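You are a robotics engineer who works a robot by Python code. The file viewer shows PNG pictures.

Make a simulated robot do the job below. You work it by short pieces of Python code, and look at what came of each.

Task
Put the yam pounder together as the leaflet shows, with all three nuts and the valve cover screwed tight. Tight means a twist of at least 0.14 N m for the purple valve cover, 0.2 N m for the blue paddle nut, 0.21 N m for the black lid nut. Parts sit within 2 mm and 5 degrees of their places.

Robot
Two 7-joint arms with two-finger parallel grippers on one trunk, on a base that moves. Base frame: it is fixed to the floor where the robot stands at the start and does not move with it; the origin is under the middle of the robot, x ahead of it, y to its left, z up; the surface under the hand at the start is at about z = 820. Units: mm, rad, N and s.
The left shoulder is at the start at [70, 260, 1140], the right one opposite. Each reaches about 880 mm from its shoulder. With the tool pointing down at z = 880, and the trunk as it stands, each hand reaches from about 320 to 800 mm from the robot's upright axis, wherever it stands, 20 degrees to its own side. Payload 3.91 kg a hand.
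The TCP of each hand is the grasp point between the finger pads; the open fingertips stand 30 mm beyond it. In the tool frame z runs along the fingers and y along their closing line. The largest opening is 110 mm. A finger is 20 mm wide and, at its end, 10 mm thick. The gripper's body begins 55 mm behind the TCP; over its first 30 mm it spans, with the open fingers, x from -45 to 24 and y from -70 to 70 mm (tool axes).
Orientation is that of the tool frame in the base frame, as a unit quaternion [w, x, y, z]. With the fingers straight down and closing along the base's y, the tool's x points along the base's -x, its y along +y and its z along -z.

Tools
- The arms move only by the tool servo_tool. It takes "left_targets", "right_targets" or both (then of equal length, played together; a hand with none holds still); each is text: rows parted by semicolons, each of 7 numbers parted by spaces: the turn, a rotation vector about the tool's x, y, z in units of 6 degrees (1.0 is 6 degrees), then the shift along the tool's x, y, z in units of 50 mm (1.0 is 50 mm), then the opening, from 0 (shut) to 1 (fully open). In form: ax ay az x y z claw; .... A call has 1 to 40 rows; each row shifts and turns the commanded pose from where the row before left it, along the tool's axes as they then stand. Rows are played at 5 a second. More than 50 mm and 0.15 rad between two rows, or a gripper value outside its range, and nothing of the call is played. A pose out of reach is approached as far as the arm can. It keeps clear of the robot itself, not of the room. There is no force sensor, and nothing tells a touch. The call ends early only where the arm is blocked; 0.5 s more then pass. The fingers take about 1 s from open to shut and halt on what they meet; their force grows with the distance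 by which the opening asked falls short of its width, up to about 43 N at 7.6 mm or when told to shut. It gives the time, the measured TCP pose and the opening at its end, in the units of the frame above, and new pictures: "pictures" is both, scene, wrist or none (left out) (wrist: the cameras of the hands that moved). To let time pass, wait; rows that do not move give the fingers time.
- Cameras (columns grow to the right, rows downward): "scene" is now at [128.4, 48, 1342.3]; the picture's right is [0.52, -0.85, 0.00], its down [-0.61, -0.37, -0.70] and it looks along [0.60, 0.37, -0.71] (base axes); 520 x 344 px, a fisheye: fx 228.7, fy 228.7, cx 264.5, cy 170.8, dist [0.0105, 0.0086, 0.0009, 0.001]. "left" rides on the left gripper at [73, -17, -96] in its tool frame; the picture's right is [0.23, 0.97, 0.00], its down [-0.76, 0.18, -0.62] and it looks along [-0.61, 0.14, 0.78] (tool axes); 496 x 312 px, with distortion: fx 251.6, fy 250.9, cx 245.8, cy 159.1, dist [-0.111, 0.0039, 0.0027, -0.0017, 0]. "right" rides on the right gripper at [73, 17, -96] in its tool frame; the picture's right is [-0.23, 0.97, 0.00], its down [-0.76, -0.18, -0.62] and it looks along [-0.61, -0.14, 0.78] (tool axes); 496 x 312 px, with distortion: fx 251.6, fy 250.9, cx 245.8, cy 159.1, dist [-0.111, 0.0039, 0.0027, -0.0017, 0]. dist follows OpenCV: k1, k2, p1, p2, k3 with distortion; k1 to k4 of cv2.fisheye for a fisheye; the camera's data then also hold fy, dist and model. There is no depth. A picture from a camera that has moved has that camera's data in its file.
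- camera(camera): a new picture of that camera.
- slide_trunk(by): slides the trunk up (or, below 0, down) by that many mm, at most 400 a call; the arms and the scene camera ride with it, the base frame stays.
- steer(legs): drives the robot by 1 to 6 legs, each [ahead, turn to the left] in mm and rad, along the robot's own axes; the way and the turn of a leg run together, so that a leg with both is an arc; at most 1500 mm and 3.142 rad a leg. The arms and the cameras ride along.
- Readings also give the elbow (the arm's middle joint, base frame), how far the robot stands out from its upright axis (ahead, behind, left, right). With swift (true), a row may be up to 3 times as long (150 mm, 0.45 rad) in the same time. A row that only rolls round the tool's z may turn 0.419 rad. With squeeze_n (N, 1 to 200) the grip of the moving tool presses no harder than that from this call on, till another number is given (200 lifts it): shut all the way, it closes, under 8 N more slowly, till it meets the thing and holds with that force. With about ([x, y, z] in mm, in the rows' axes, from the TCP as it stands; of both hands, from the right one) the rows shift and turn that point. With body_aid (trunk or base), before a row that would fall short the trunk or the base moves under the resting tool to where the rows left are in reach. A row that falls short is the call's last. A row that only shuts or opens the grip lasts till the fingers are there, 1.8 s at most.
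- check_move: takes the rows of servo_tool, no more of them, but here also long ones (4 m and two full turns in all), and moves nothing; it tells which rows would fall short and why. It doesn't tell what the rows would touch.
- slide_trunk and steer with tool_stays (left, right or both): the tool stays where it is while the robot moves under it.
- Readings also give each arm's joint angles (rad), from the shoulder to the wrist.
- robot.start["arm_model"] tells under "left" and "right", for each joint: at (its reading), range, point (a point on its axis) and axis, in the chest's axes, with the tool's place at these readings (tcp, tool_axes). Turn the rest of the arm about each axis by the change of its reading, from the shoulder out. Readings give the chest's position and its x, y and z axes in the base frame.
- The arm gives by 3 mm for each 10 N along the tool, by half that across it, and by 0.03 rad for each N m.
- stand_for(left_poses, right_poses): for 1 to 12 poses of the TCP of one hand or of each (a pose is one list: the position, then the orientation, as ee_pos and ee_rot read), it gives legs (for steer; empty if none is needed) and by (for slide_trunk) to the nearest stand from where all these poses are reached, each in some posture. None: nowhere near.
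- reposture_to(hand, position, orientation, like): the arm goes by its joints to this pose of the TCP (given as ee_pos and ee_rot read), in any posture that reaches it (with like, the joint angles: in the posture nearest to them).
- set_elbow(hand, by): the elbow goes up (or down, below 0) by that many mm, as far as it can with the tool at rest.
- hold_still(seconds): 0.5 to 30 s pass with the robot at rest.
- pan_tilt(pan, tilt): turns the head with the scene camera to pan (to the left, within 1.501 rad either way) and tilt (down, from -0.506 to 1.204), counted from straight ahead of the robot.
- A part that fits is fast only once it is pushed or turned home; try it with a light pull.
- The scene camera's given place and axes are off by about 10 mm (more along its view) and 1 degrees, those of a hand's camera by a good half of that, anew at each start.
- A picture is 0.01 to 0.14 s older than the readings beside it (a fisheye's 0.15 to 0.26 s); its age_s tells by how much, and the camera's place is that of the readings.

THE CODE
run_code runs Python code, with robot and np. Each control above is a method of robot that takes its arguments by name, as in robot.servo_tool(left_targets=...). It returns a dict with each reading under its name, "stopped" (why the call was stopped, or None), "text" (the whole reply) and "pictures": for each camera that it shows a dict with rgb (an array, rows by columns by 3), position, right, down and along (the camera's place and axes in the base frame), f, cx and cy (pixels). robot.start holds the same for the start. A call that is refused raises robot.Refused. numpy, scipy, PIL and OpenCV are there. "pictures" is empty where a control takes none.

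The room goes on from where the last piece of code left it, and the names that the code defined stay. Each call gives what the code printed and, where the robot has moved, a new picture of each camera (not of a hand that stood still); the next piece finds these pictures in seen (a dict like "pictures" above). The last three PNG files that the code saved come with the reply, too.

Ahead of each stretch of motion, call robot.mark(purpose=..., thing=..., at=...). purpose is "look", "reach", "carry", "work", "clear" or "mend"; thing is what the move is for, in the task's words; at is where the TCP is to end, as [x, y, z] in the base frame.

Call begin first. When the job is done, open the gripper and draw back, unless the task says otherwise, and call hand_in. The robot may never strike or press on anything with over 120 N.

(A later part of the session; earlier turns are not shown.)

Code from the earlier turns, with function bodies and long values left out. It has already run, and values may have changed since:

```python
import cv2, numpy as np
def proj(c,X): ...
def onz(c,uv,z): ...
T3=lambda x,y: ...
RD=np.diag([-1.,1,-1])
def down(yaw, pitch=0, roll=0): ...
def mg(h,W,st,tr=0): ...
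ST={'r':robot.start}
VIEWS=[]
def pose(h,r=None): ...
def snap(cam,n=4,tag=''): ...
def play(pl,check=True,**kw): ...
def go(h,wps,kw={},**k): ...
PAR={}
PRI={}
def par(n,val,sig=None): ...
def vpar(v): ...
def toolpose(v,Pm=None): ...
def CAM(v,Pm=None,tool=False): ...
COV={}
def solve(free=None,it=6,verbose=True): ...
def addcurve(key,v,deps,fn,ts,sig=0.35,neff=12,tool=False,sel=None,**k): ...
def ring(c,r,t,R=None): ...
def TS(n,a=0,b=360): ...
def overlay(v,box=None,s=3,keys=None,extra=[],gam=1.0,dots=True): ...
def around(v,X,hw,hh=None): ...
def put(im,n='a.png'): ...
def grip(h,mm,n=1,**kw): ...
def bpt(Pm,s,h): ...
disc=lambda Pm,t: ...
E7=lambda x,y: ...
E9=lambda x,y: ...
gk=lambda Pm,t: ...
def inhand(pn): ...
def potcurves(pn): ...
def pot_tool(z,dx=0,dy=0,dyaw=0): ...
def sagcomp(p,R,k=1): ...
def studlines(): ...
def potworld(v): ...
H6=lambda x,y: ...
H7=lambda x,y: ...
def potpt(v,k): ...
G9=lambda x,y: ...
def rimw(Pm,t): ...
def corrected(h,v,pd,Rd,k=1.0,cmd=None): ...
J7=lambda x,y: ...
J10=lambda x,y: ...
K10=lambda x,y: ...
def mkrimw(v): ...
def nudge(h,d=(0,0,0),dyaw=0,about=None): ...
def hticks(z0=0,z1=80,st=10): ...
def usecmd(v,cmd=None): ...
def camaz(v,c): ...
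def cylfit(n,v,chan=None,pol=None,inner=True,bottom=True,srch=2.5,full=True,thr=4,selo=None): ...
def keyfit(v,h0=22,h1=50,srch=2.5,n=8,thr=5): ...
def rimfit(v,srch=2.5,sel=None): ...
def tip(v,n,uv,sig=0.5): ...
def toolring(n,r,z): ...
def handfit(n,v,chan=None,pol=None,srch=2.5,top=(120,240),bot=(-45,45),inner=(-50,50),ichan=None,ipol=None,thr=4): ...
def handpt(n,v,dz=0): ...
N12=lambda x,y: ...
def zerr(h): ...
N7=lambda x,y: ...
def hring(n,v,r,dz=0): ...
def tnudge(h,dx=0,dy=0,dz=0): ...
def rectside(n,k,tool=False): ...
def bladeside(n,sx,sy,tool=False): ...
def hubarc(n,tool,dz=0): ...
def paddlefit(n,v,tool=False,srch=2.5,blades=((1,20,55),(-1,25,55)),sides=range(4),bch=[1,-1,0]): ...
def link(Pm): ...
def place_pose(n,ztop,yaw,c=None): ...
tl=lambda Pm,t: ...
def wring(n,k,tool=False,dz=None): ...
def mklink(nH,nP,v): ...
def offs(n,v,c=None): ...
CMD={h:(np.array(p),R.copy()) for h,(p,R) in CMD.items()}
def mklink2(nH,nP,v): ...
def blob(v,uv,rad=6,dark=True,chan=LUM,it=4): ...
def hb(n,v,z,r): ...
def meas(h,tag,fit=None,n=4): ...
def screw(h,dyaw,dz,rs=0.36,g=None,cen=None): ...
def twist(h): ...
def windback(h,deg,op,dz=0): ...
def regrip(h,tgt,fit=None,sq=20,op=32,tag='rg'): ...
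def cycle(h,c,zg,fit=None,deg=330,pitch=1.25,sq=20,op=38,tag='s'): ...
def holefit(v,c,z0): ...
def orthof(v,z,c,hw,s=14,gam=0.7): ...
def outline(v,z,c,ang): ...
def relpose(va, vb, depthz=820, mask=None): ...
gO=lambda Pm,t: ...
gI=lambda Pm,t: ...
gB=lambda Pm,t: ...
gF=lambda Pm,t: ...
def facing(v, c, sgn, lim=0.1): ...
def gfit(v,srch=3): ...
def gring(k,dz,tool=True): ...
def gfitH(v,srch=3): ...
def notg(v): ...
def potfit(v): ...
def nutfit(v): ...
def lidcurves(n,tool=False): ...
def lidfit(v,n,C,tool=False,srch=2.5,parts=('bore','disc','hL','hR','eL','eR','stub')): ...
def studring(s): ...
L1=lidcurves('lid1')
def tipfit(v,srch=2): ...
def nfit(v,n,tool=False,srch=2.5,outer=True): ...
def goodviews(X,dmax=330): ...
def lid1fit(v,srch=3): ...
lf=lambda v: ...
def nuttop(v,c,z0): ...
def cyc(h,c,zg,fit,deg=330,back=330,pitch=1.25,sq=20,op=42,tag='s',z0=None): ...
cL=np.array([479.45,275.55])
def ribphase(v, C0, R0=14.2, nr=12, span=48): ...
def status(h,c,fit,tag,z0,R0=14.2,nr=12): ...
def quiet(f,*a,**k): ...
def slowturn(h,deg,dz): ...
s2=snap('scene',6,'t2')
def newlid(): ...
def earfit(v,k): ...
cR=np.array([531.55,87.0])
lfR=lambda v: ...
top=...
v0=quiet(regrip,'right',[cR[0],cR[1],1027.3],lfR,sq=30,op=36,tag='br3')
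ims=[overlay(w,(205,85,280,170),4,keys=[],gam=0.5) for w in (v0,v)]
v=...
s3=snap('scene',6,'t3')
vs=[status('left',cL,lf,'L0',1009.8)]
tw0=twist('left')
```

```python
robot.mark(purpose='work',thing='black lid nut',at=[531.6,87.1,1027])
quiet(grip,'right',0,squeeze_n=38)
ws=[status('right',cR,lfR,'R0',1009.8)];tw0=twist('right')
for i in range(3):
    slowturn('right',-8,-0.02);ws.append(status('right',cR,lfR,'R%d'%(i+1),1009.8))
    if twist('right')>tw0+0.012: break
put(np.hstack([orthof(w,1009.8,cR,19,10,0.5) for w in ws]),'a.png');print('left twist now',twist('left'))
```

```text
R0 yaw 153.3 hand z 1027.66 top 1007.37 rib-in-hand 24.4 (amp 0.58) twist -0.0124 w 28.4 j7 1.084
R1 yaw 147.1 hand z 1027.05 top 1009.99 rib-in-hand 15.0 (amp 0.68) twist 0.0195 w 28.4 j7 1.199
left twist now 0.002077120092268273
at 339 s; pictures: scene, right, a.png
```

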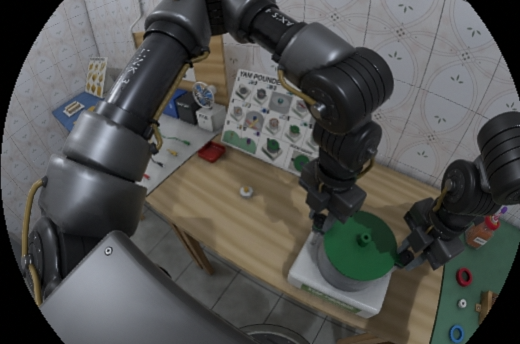

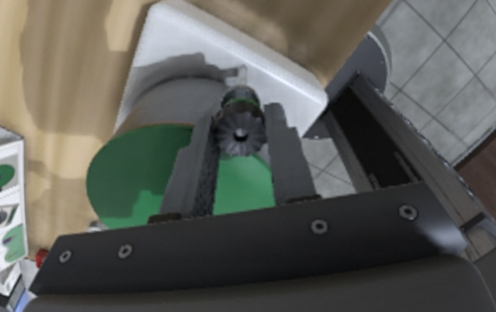

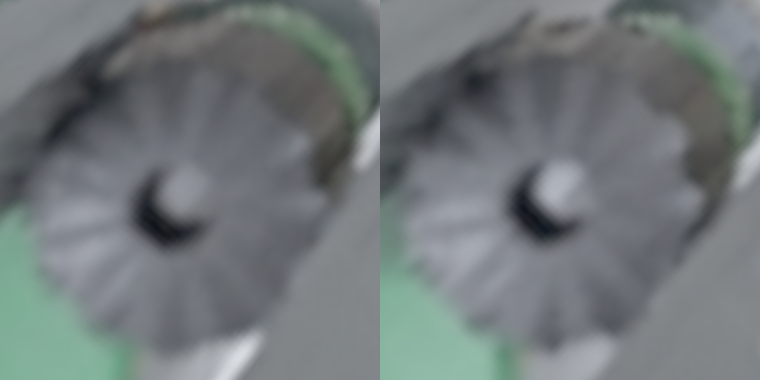

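```python
va=snap('right',4,'Ra');usecmd(va);t0=twist('right');j0=ST['r']['right_joint angles'][6]
quiet(grip,'right',42);vb=snap('right',4,'Rb');usecmd(vb)
print('right spring-back: reading %.4f j7 %.3f'%(t0-twist('right'),ST['r']['right_joint angles'][6]-j0));relpose(va,vb)
robot.mark(purpose='work',thing='black lid nut',at=[479.5,275.5,1027])
slowturn('left',-9,-0.02);va=status('left',cL,lf,'L2',1009.8)
put(np.hstack([orthof(w,1009.8,cL,19,12,0.5) for w in vs+[va]]),'a.png')
```

```text
right spring-back: reading 0.0272 j7 0.019
rel 112 [ 0.74 -0.05 -1.09] [-0.0079  0.0076 -0.0295] med res 0.46
L2 yaw 164.5 hand z 1026.12 top 1011.37 rib-in-hand 12.4 (amp 0.33) twist 0.0085 w 28.7 j7 -0.110
at 340 s; pictures: scene, right, left, a.png
```

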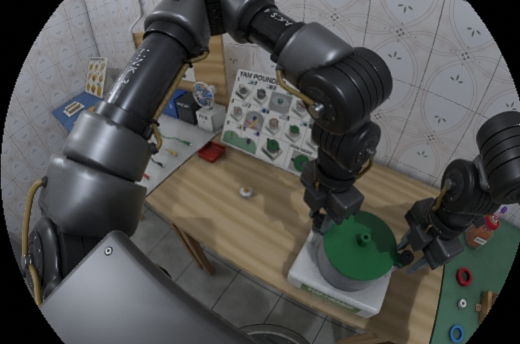

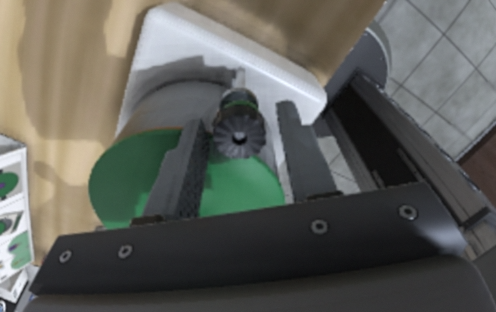

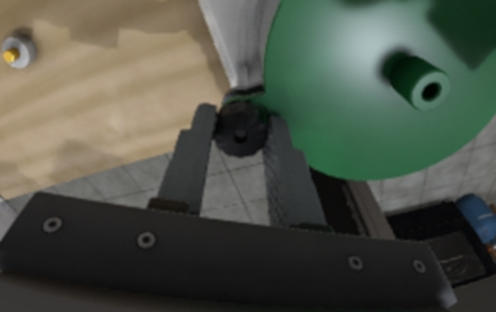

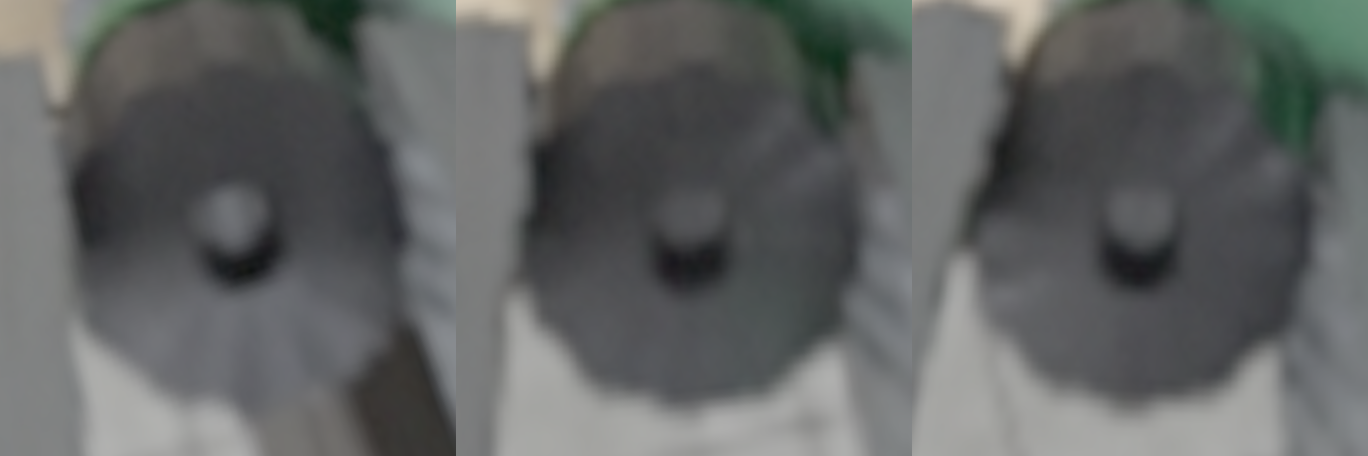

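```python
t0=twist('left');j0=ST['r']['left_joint angles'][6]
robot.mark(purpose='clear',thing='black lid nut',at=[479.5,275.5,1065])
quiet(grip,'left',42);vb=snap('left',4,'Lb');usecmd(vb);vLb=vb
print('left spring-back: reading %.4f j7 %.3f'%(t0-twist('left'),ST['r']['left_joint angles'][6]-j0));relpose(va,vb)
# the valve: views of it
VX=np.array([505.9,551.3,844])
ws=[VIEWS[i] for i in (49,47,101,112,27,8)]
put(np.vstack([np.hstack([overlay(w,around(w,VX-[0,0,10],32),7,keys=[],gam=0.8) for w in ws[k:k+3]]) for k in (0,3)]),'a.png')
put(np.hstack([overlay(VIEWS[6],(225,25,345,100),8,keys=[],gam=0.9)[::-1,::-1],overlay(VIEWS[7],(345,30,470,105),8,keys=[],gam=0.9)[::-1,::-1]]),'b.png')
```

```text
left spring-back: reading 0.0181 j7 -0.021
rel 78 [-0.48  0.03  0.52] [-0.0005 -0.0006 -0.0212] med res 0.68
at 342 s; pictures: scene, left, a.png, b.png
```

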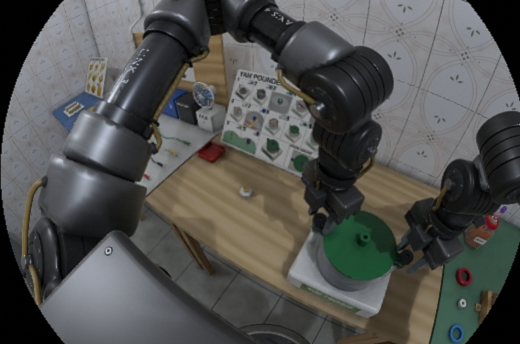

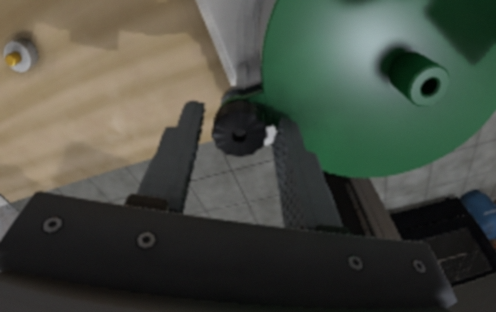

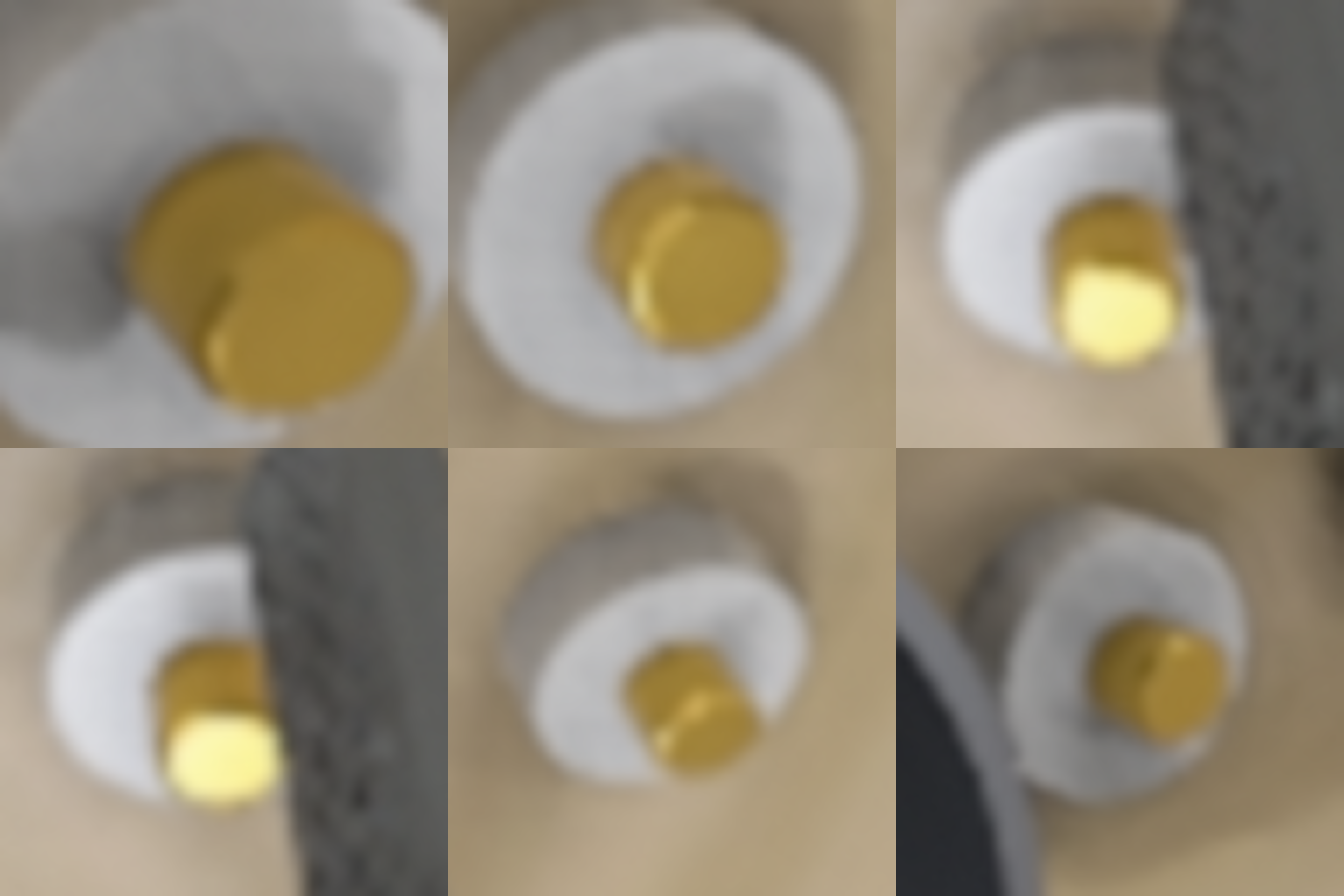

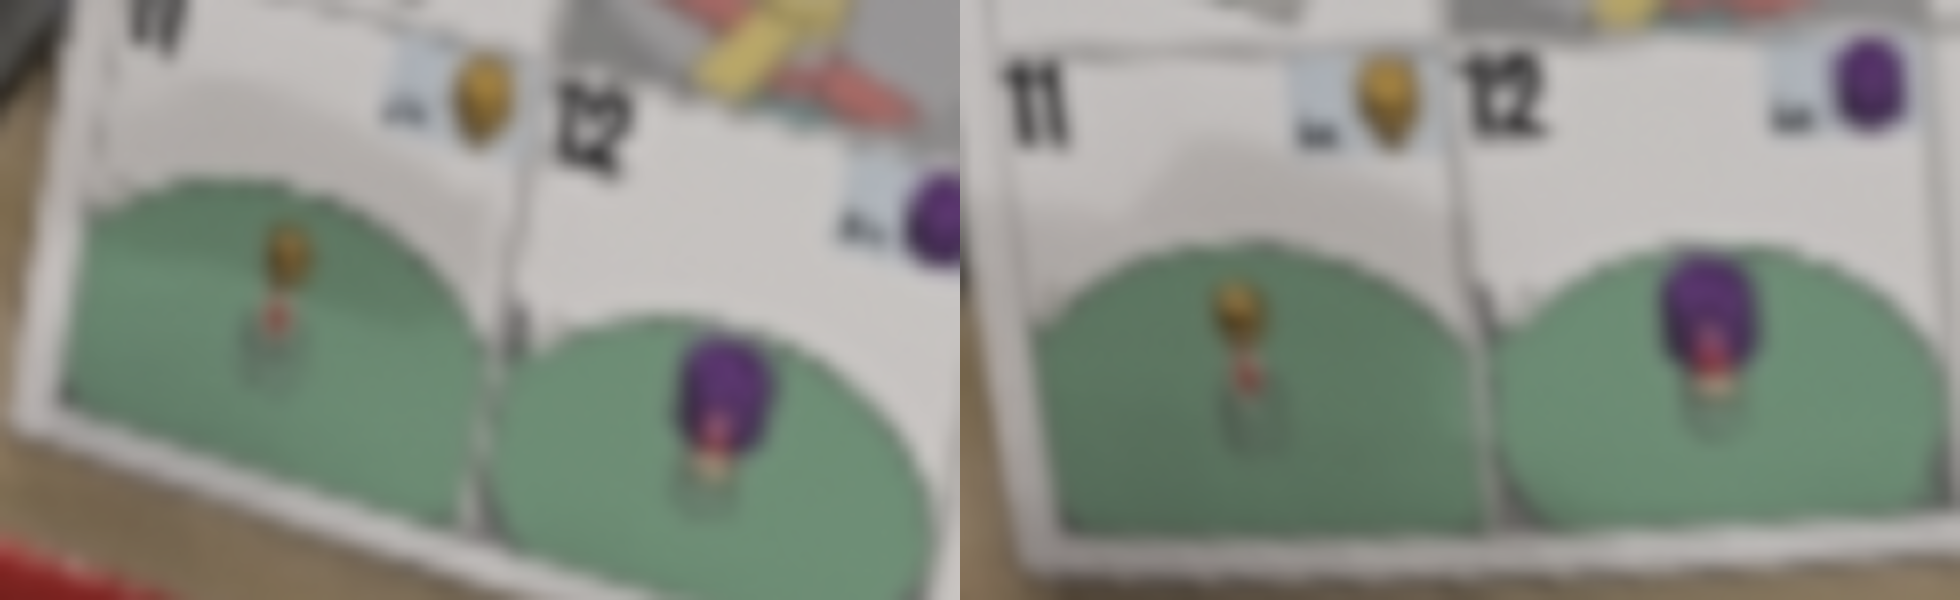

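```python
par('val',[505.9,551.3,845,7.5],[3,3,3,1]);par('hold',[505.9,551.3,834,20],[3,3,3,2])
def farsel(v,C0,lim=0.1,tool=False):
    c=CAM(v,tool=tool)['position']
    def f(X,uv):
        nn=X[:,:2]-C0[:2];nn/=np.linalg.norm(nn,axis=1,keepdims=True);d=c[:2]-C0[:2];return nn@d/np.linalg.norm(d)<lim
    return f
YEL=[0.5,0.5,-1]
def valfit(v,srch=3):
    a=addcurve('valT',v,['val'],wring('val',3),TS(36),srch=srch,chan=YEL,thr=6,neff=8,sel=farsel(v,PAR['val'],0.0))
    def nv(X,uv): return np.linalg.norm(uv-proj(CAM(v),PAR['val'][:3]),axis=1)>1.5*251*7.5/np.linalg.norm(CAM(v)['position']-PAR['val'][:3])
    b=addcurve('holdT',v,['hold'],wring('hold',3),TS(48),srch=srch,chan=[0,0,1],thr=6,neff=10,sel=nv);return a,b
ws=[VIEWS[i] for i in (49,47,101,27,8)]
for it in range(4): k=[valfit(w,4 if it<2 else 2) for w in ws];solve(free=['val','hold'],verbose=False)
print(k,np.round(PAR['val'],2),np.round(COV['val'],2),np.round(PAR['hold'],2),np.round(COV['hold'],2))
put(np.hstack([overlay(w,around(w,VX-[0,0,8],38),4,keys=['val','hold'],gam=0.8,dots=False) for w in ws]),'a.png')
PU=np.array([888.9,380.7,862.]);PD=np.array([505.4,181.4,1050.])
for f,th in ((165,0),(130,-0.12),(100,-0.25),(75,-0.35),(50,-0.45),(0,-0.65),(0,-0.75)):
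    st=(121.6+f*np.cos(0.242),80.4+f*np.sin(0.242),np.degrees(0.242+th));print(f,th,[round(mg('left',W,st,60),2) for W in (PU,PU+[0,0,50],PD,PD+[0,0,40])])
w=[w for w in VIEWS if w['tag']=='gaskhover'][0]
print('table edge',onz(CAM(w),np.array([T3(838,20),T3(836,200),T3(832,400)]),820.4))
put(overlay([w for w in VIEWS if w['tag']=='Rb'][0],s=3,keys=[],gam=0.5),'b.png')
```

```text
[(18, 38), (18, 48), (12, 21), (18, 40), (18, 42)] [504.4  551.52 847.97   7.5 ] [0.09 0.08 0.18 0.1 ] [504.5  551.44 835.6   20.05] [0.08 0.07 0.12 0.04]
165 0 [0.31, 0.33, 0.07, 0.11]
130 -0.12 [0.31, 0.32, 0.07, 0.09]
100 -0.25 [0.33, 0.31, -0.01, 0.03]
75 -0.35 [0.31, 0.3, -0.09, -0.03]
50 -0.45 [0.32, 0.29, -0.19, -0.1]
0 -0.65 [0.31, 0.25, -0.43, -0.3]
0 -0.75 [0.3, 0.24, -0.79, -0.62]
table edge [[399.20531619 133.08463453 820.4       ]
 [380.39568966 199.06328349 820.4       ]
 [353.16773304 294.37915835 820.4       ]]
at 342 s; pictures: a.png, b.png
```

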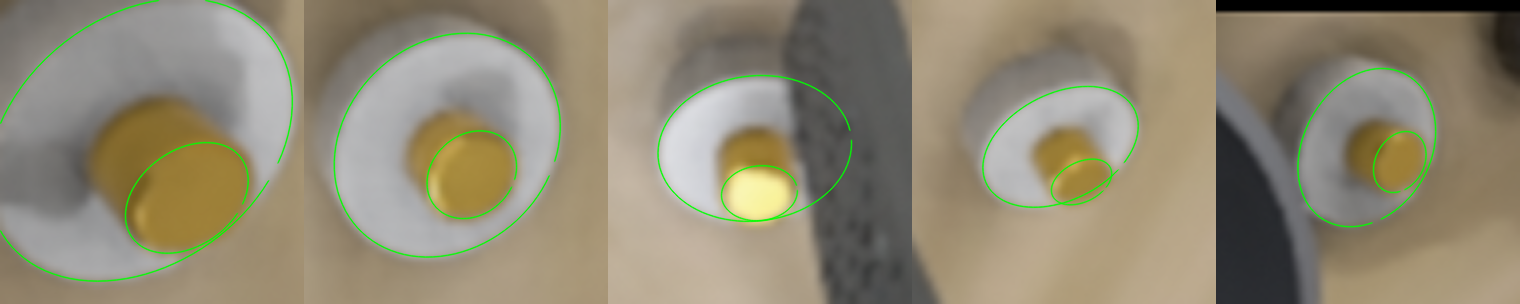

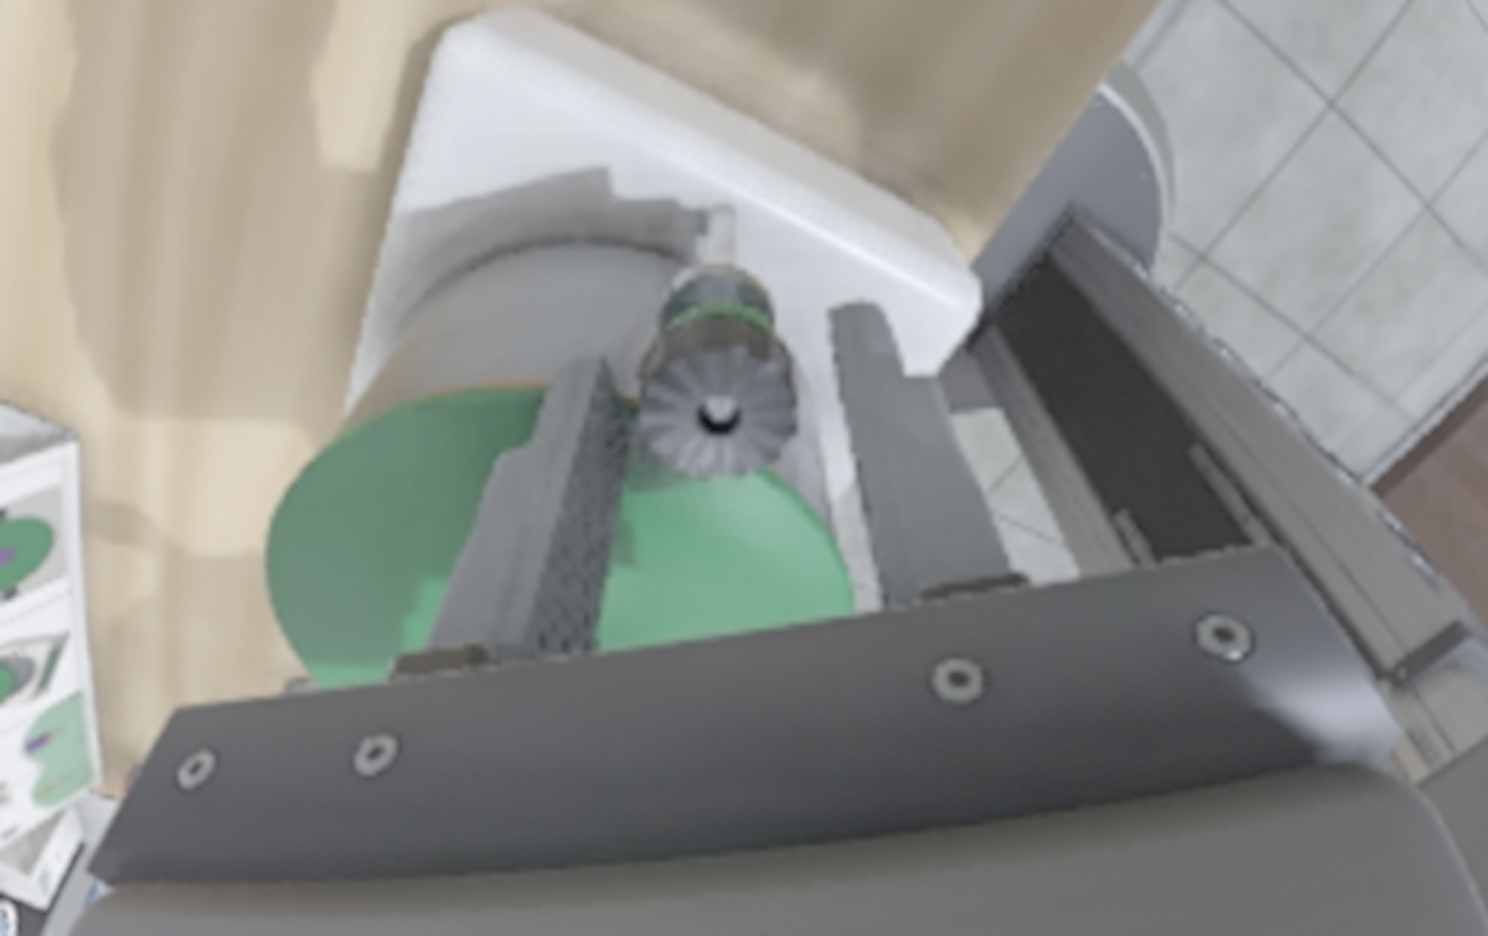

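```python
p,R=pose('right');CMD['right']=(np.r_[cR,1027.0],CMD['right'][1])
robot.mark(purpose='clear',thing='black lid nut',at=[575,-30,1110])
go('right',[(np.r_[cR,1075],CMD['right'][1],42),([575,-30,1110],down(180),42)],blend=25)
CMD['left']=(np.r_[cL,1026.8],CMD['left'][1])
robot.mark(purpose='reach',thing='brass valve',at=[504.5,551.5,868])
go('left',[(np.r_[cL,1072],CMD['left'][1],42),([497,480,1040],down(165),42),([504.45,551.5,960],down(165),42),([504.45,551.5,905],down(165),42)],blend=40)
v=snap('left',4,'valpre');usecmd(v);vv=v
for it in range(3): k=valfit(v,2.5);solve(free=[vpar(v),'val','hold'],verbose=False)
print(k,np.round(PAR['val'],2),np.round(PAR['hold'],2),toolpose(v)[0]-CMD['left'][0])
put(overlay(v,(190,60,300,160),9,keys=['val','hold'],gam=0.8),'a.png')
s_=snap('scene',6,'nutsdone');put(overlay(s_,(280,170,440,320),7,gam=0.8),'b.png')
vr=snap('right',4,'park');usecmd(vr);put(overlay(vr,s=3,keys=[],gam=0.7,extra=studlines()+[f(PAR,TS(60)) for f in L1.values()]),'c.png')
```

```text
NOTE ["right joints allow a turn about the tool's z of: [2.618, -3.316]"]
t 344.5 right cmd [ 575.  -30. 1110.] yaw 180.0 err [-1.6 -2.  -0.4] [ 0.004  0.002 -0.006] w 42.2 q [2.3, 0.59, -1.911, 2.234, -1.258, 0.52, 0.302]
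NOTE ["left joints allow a turn about the tool's z of: [1.92, -4.014]"]
t 348.0 left cmd [504.4 551.5 905. ] yaw 165.0 err [ 1.4 -0.7 -0.2] [ 0.004  -0.0005 -0.011 ] w 41.7 q [1.868, 0.827, -2.166, 1.895, -1.159, 0.072, -1.061]
(18, 48) [504.5  551.51 847.95   7.44] [504.4  551.48 835.71  19.99] [ 0.70193484 -0.57435318  0.48547848]
at 348 s; pictures: scene, right, left, a.png, b.png, c.png
```

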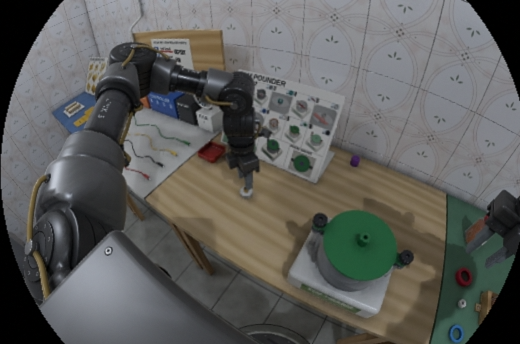

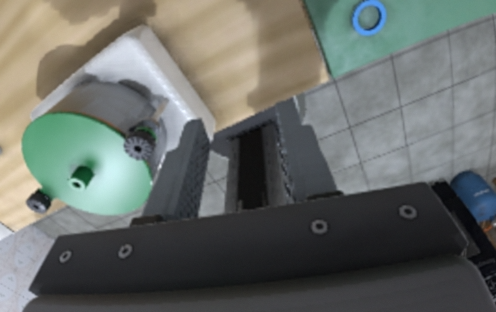

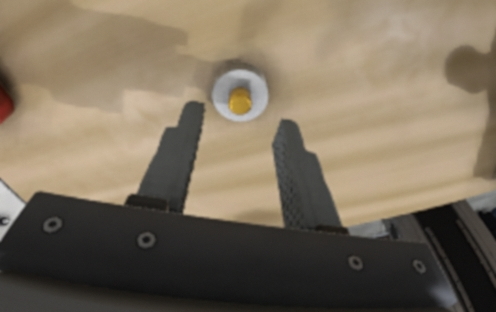

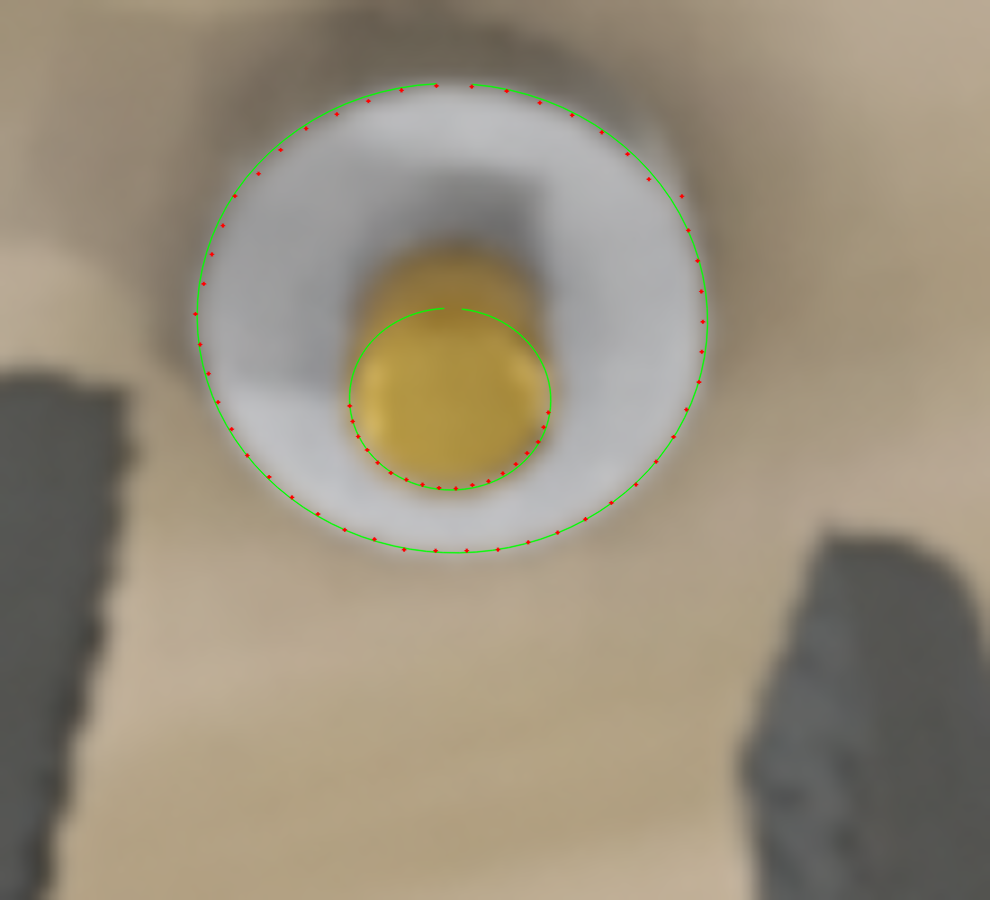

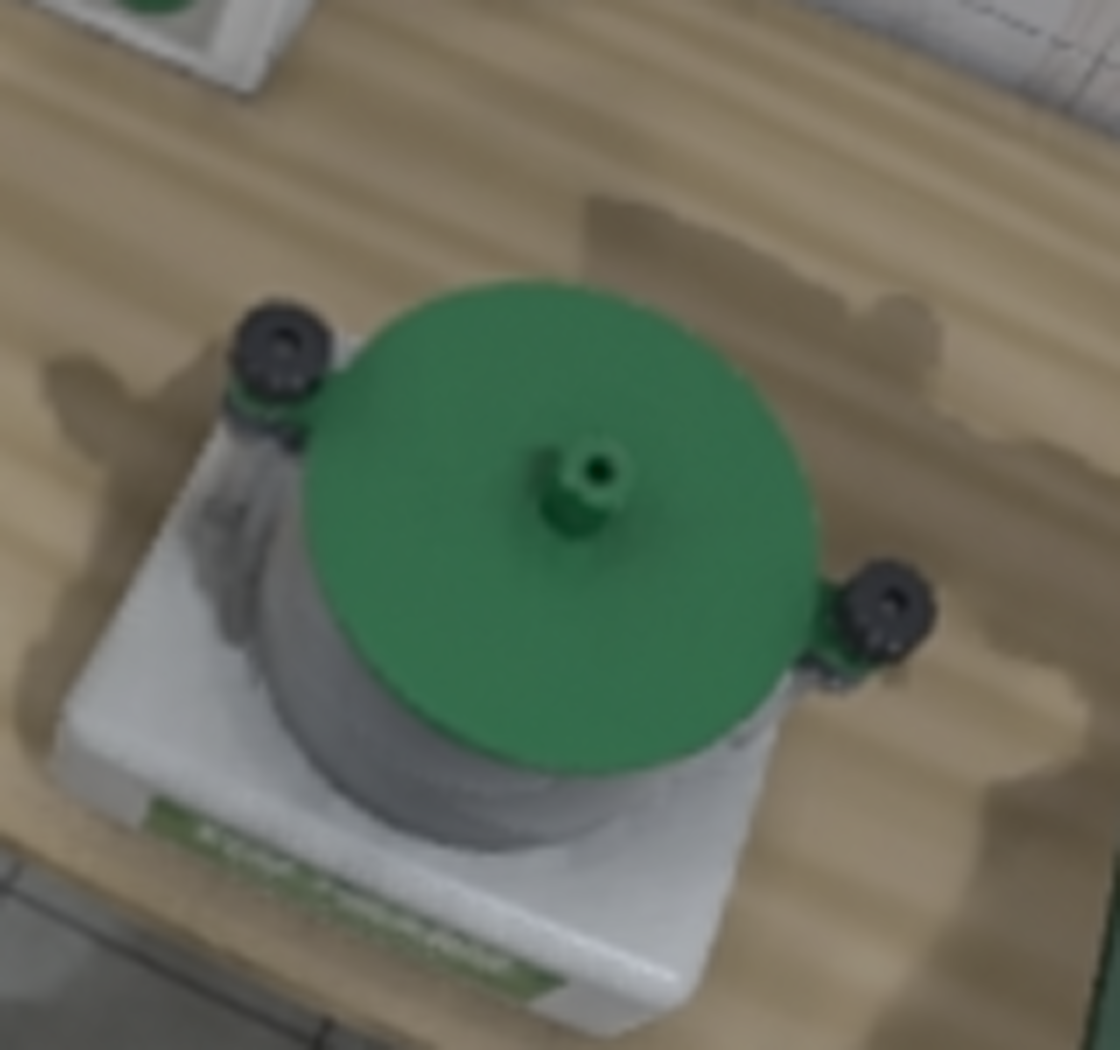

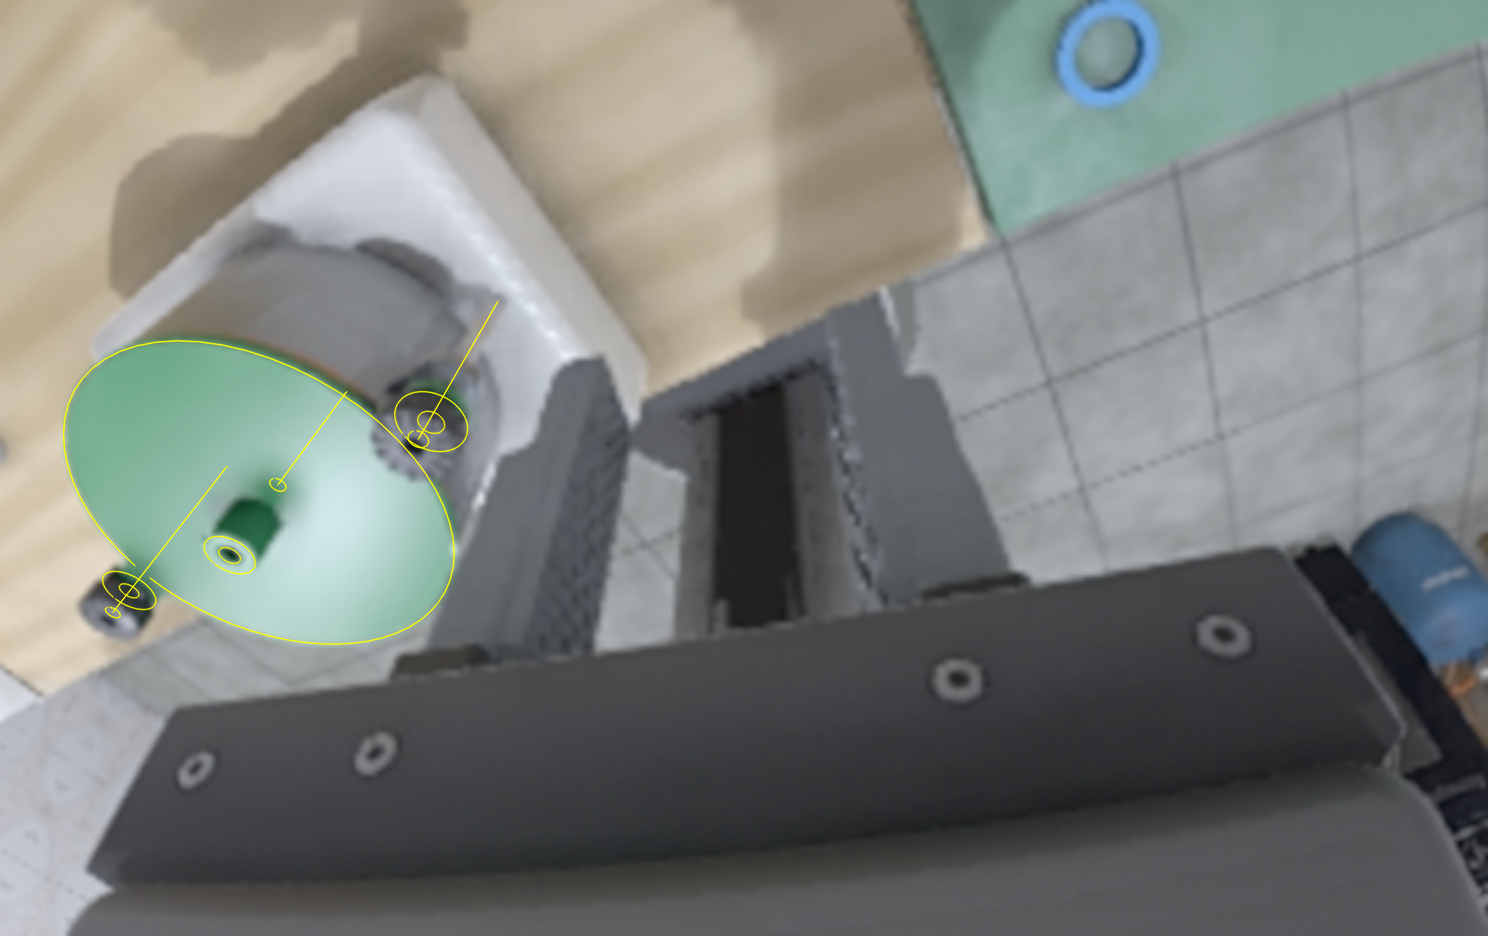

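```python
go('left',[([503.9,552.0,868.0],down(165),42)],step=14)
grip('left',0,squeeze_n=15)
v=snap('left',4,'valgrip');usecmd(v);vvg=v
def holdonly(v):
    def nv(X,uv): return np.linalg.norm(uv-proj(CAM(v),PAR['val'][:3]),axis=1)>1.5*251*7.5/np.linalg.norm(CAM(v)['position']-PAR['val'][:3])
    return addcurve('holdT',v,['hold'],wring('hold',3),TS(48),srch=2.5,chan=[0,0,1],thr=6,neff=10,sel=nv)
for it in range(2): k=holdonly(v);solve(free=[vpar(v)],verbose=False)
p0,R0=toolpose(v);c0=RD@(R0.T@(PAR['val'][:3]-p0));print(k,p0,c0)
robot.mark(purpose='carry',thing='brass valve',at=[505.2,181.4,1046])
p,R=CMD['left'];go('left',[(p+[0,0,32],R,0)],step=10)
v=snap('left',4,'vallift');usecmd(v);vvl=v
put(np.hstack([overlay(w,(205,60,280,165),9,keys=[],gam=0.8) for w in (vvg,v)]),'a.png')
```

```text
NOTE ["left joints allow a turn about the tool's z of: [1.92, -4.014]"]
t 349.2 left cmd [503.9 552.  868. ] yaw 165.0 err [ 0.4 -0.8 -1. ] [ 0.0042  0.0015 -0.011 ] w 41.7 q [1.778, 0.817, -2.175, 1.855, -1.103, 0.014, -1.086]
NOTE ["left joints allow a turn about the tool's z of: [1.92, -4.014]"]
t 351.6 left cmd [503.9 552.  868. ] yaw 165.0 err [ 0.4 -1.  -0.9] [ 0.0022  0.0017 -0.003 ] w 15.0 q [1.778, 0.817, -2.173, 1.855, -1.105, 0.014, -1.08]
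11 [504.91323234 551.2644396  867.13892556] [  0.44898125  -0.11387272 -19.18460824]
NOTE ["left joints allow a turn about the tool's z of: [1.92, -4.014]"]
t 353.1 left cmd [503.9 552.  900. ] yaw 165.0 err [ 2.  -1.7  1.2] [ 0.002  -0.0003 -0.003 ] w 15.0 q [1.845, 0.833, -2.149, 1.89, -1.164, 0.061, -1.061]
at 353 s; pictures: scene, left, a.png
```

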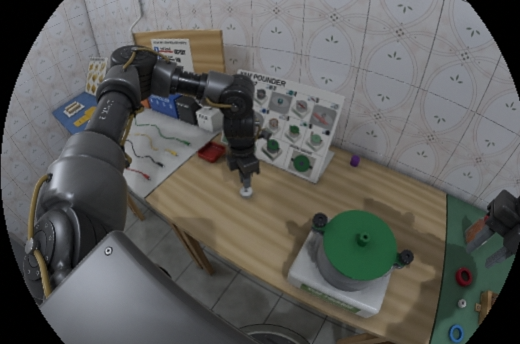

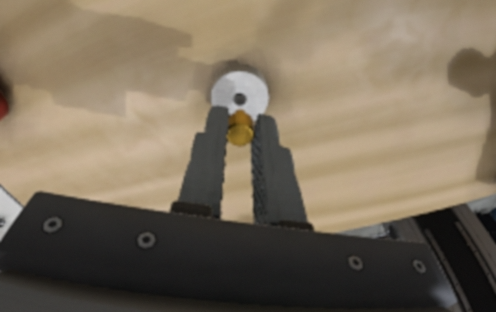

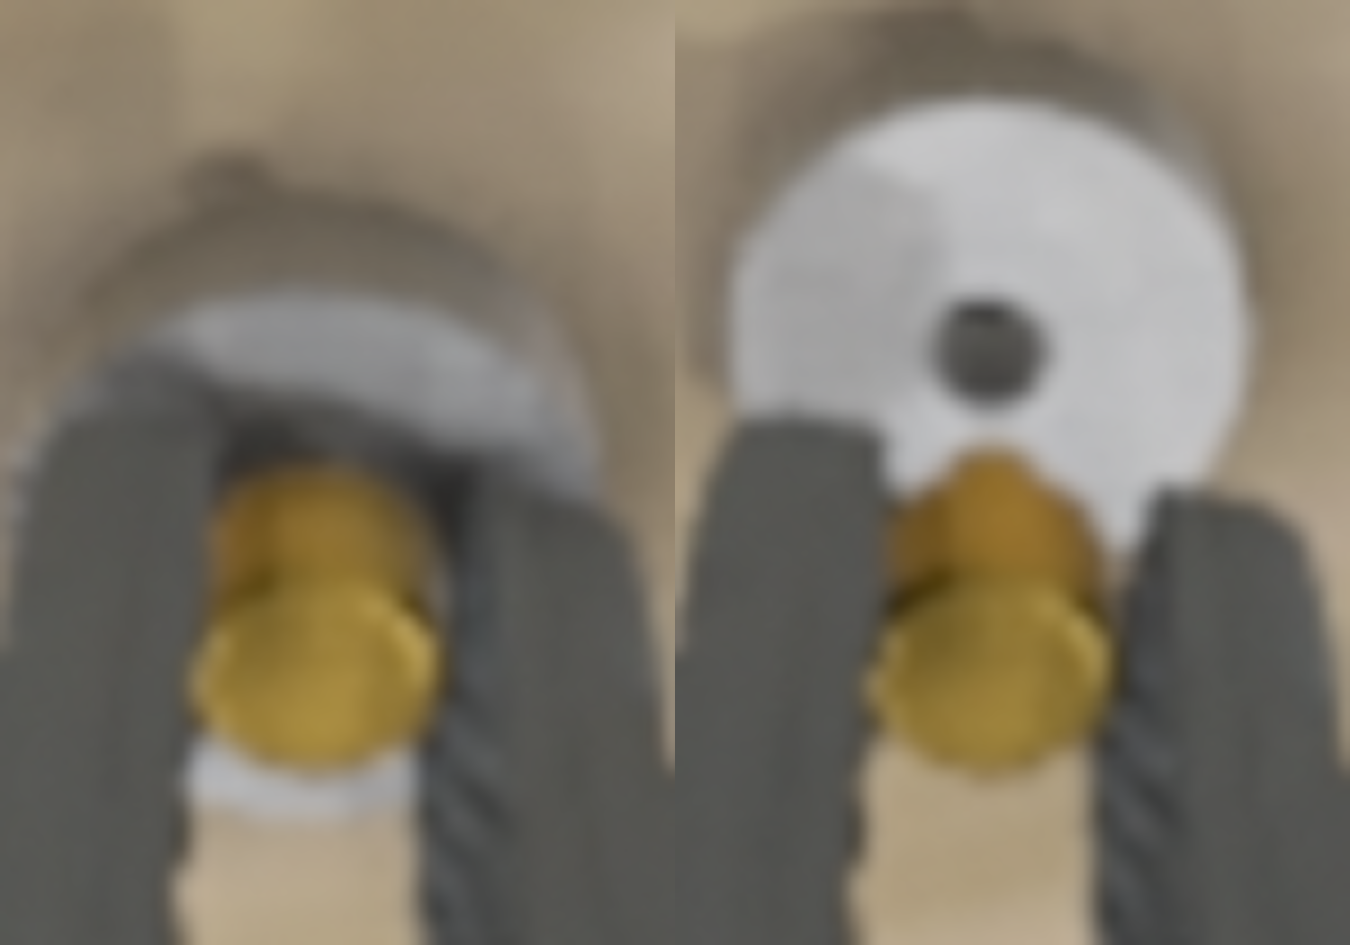

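```python
par('vH',[c0[0],0,c0[2],7.5],[0.4,0.4,0.4,0.15]);par('vD',[12.3,12,3.5],[0.3,3,0.4])
vT=wring('vH',3,True)
vB=lambda Pm,t:ring(Pm['vH'][:3]-[0,0,Pm['vD'][0]],Pm['vH'][3],t)@RD.T
vP=lambda Pm,t:ring(Pm['vH'][:3]-[0,0,Pm['vD'][0]+Pm['vD'][1]],Pm['vD'][2],t)@RD.T
def vHfit(v,pin=True):
    C0=RD@PAR['vH'][:3];fs=farsel(v,C0,-0.2,True);ns=lambda lim:(lambda X,uv:~farsel(v,C0,lim,True)(X,uv))
    a=addcurve('vHT',v,['vH'],vT,TS(36),srch=2.5,chan=YEL,thr=6,neff=6,sel=fs,tool=True,usemask=False)
    b=addcurve('vHP',v,['vH','vD'],vP,TS(24),srch=2.5,chan=YEL,thr=6,neff=4,sel=ns(0.6),tool=True,usemask=False) if pin else addcurve('vHB',v,['vH','vD'],vB,TS(36),srch=2.5,chan=YEL,thr=6,neff=4,sel=ns(0.7),tool=True,usemask=False)
    return a,b
for it in range(3): k=vHfit(vvg,False),vHfit(vvl);solve(free=['vH','vD'],verbose=False)
print(k,np.round(PAR['vH'],2),np.round(PAR['vD'],2),np.round(COV['vH'],2),np.round(COV['vD'],2))
put(np.hstack([overlay(w,(215,95,265,155),13,keys=['vH'],gam=0.8) for w in (vvg,vvl)]),'a.png')
pp,Rp=place_pose('vH',1013.6+12.3,165);print(pp)
go('left',[([504,535,1010],Rp,0),([505,400,1098],Rp,0),(np.r_[pp[:2],1104],Rp,0),(np.r_[pp[:2],1082],Rp,0)],blend=45)
v=snap('left',4,'valhover');usecmd(v);vh=v
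put(overlay(v,s=3,keys=[],gam=0.7,extra=studlines()+[f(PAR,TS(60)) for f in L1.values()]),'b.png')
```

```text
((15, 9), (15, 7)) [ -0.05  -0.17 -19.64   7.37] [12.06  9.7   3.35] [0.22 0.09 0.33 0.08] [0.27 0.81 0.35]
[ 505.27951266  181.19695176 1045.537636  ]
NOTE ["left joints allow a turn about the tool's z of: [2.967, -3.142]"]
t 357.0 left cmd [ 505.3  181.2 1082. ] yaw 165.0 err [-0.9 -0.7 -0.4] [ 0.0022  0.0017 -0.007 ] w 15.0 q [2.201, 0.024, -1.799, 1.983, -1.114, 0.496, -0.077]
at 357 s; pictures: scene, left, a.png, b.png
```

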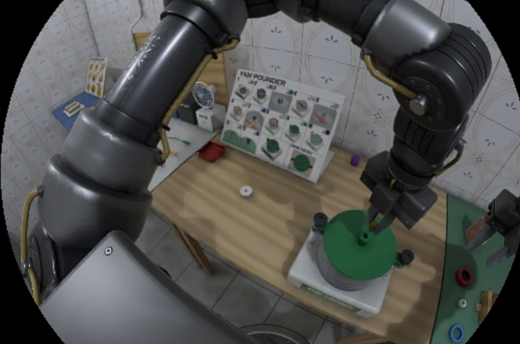

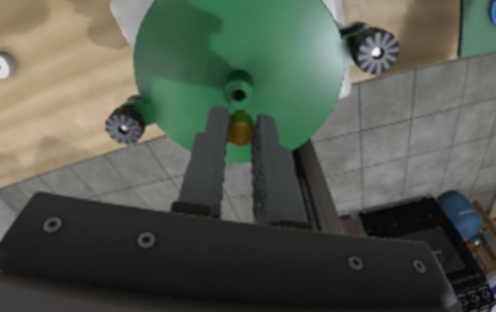

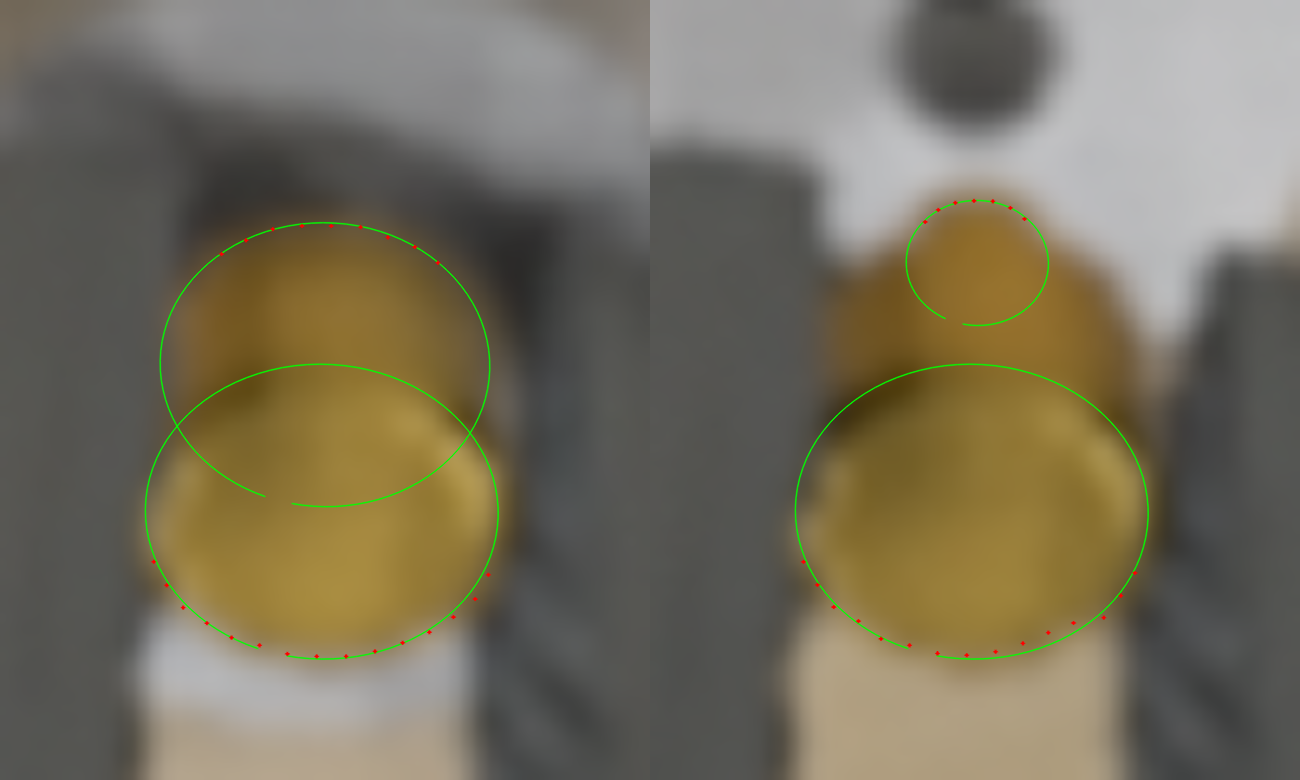

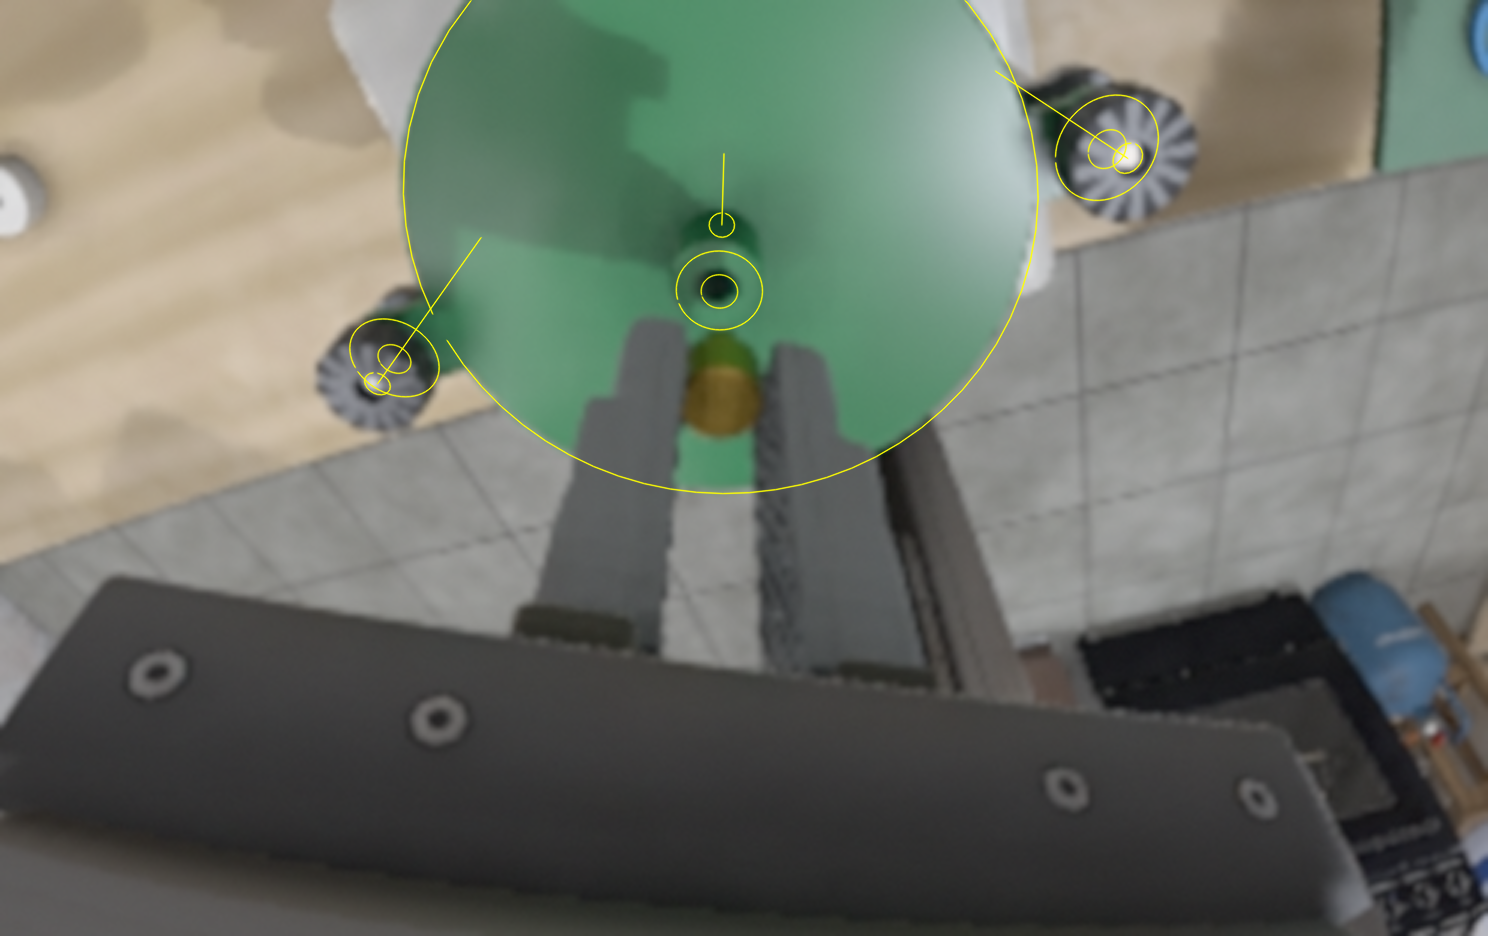

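```python
newlid();par('lid1',PAR['lid1'],[0.8,0.8,1,0.5,0.006,0.006]);PRI['lid1']=(np.array([505.37,181.35,1013.7,105.5,0,0]),PRI['lid1'][1])
par('nutz',[1009.8,14.1,3.9],[1,0.2,0.2])
def nring(s,k): return lambda Pm,t:ring(np.r_[bpt(Pm,s,0)[:2],Pm['nutz'][0]],Pm['nutz'][k],t)
def nutsfit(v,srch=2.5):
    o=[]
    for s in (1,-1):
        C0=bpt(PAR,s,110);o.append(addcurve('bn%d'%s,v,['nutz'],nring(s,1),TS(48),srch=srch,thr=6,neff=5,sel=farsel(v,C0,0.0)))
    return o
def allfit(v): return lid1fit(v,2.5),nutsfit(v)
for it in range(3): k=[allfit(w) for w in (vh,vr,vLb)];solve(free=['lid1','nutz',vpar(vh),vpar(vr),vpar(vLb)],verbose=False)
print(k,np.round(PAR['lid1'],3),np.round(COV['lid1'],3),np.round(PAR['nutz'],2),np.round(PAR[vpar(vh)],4))
d=offs('vH',vh,PAR['lid1'][:3])
put(overlay(vh,(90,10,410,175),4.5,keys=['lid1','bn'],gam=0.7),'a.png')
v2=snap('right',6,'valhoverR');usecmd(v2)
put(np.hstack([overlay(vh,(215,65,265,155),9,keys=['lid1'],gam=0.7,dots=False),overlay(v2,(30,150,120,240),9,keys=[],gam=0.7)]),'b.png')
```

```text
[((24, 33), [24, 21]), ((24, 55), [24, 22]), ((22, 29), [21, 0])] [5.049360e+02 1.815020e+02 1.013479e+03 1.055030e+02 1.000000e-03
 2.000000e-03] [0.158 0.127 0.31  0.5   0.002 0.002] [1009.82   14.36    3.9 ] [-6.535e-01 -4.686e-01 -2.230e-02  4.000e-04  8.000e-04  1.000e-03]
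offset world [-0.9  -1.04 48.9 ] tool [-0.6   1.24  0.  ] yaw 164.84 hand-cmd [-1.29 -0.92  0.02] tilt [-0.0021  0.0018]
at 357 s; pictures: a.png, b.png
```

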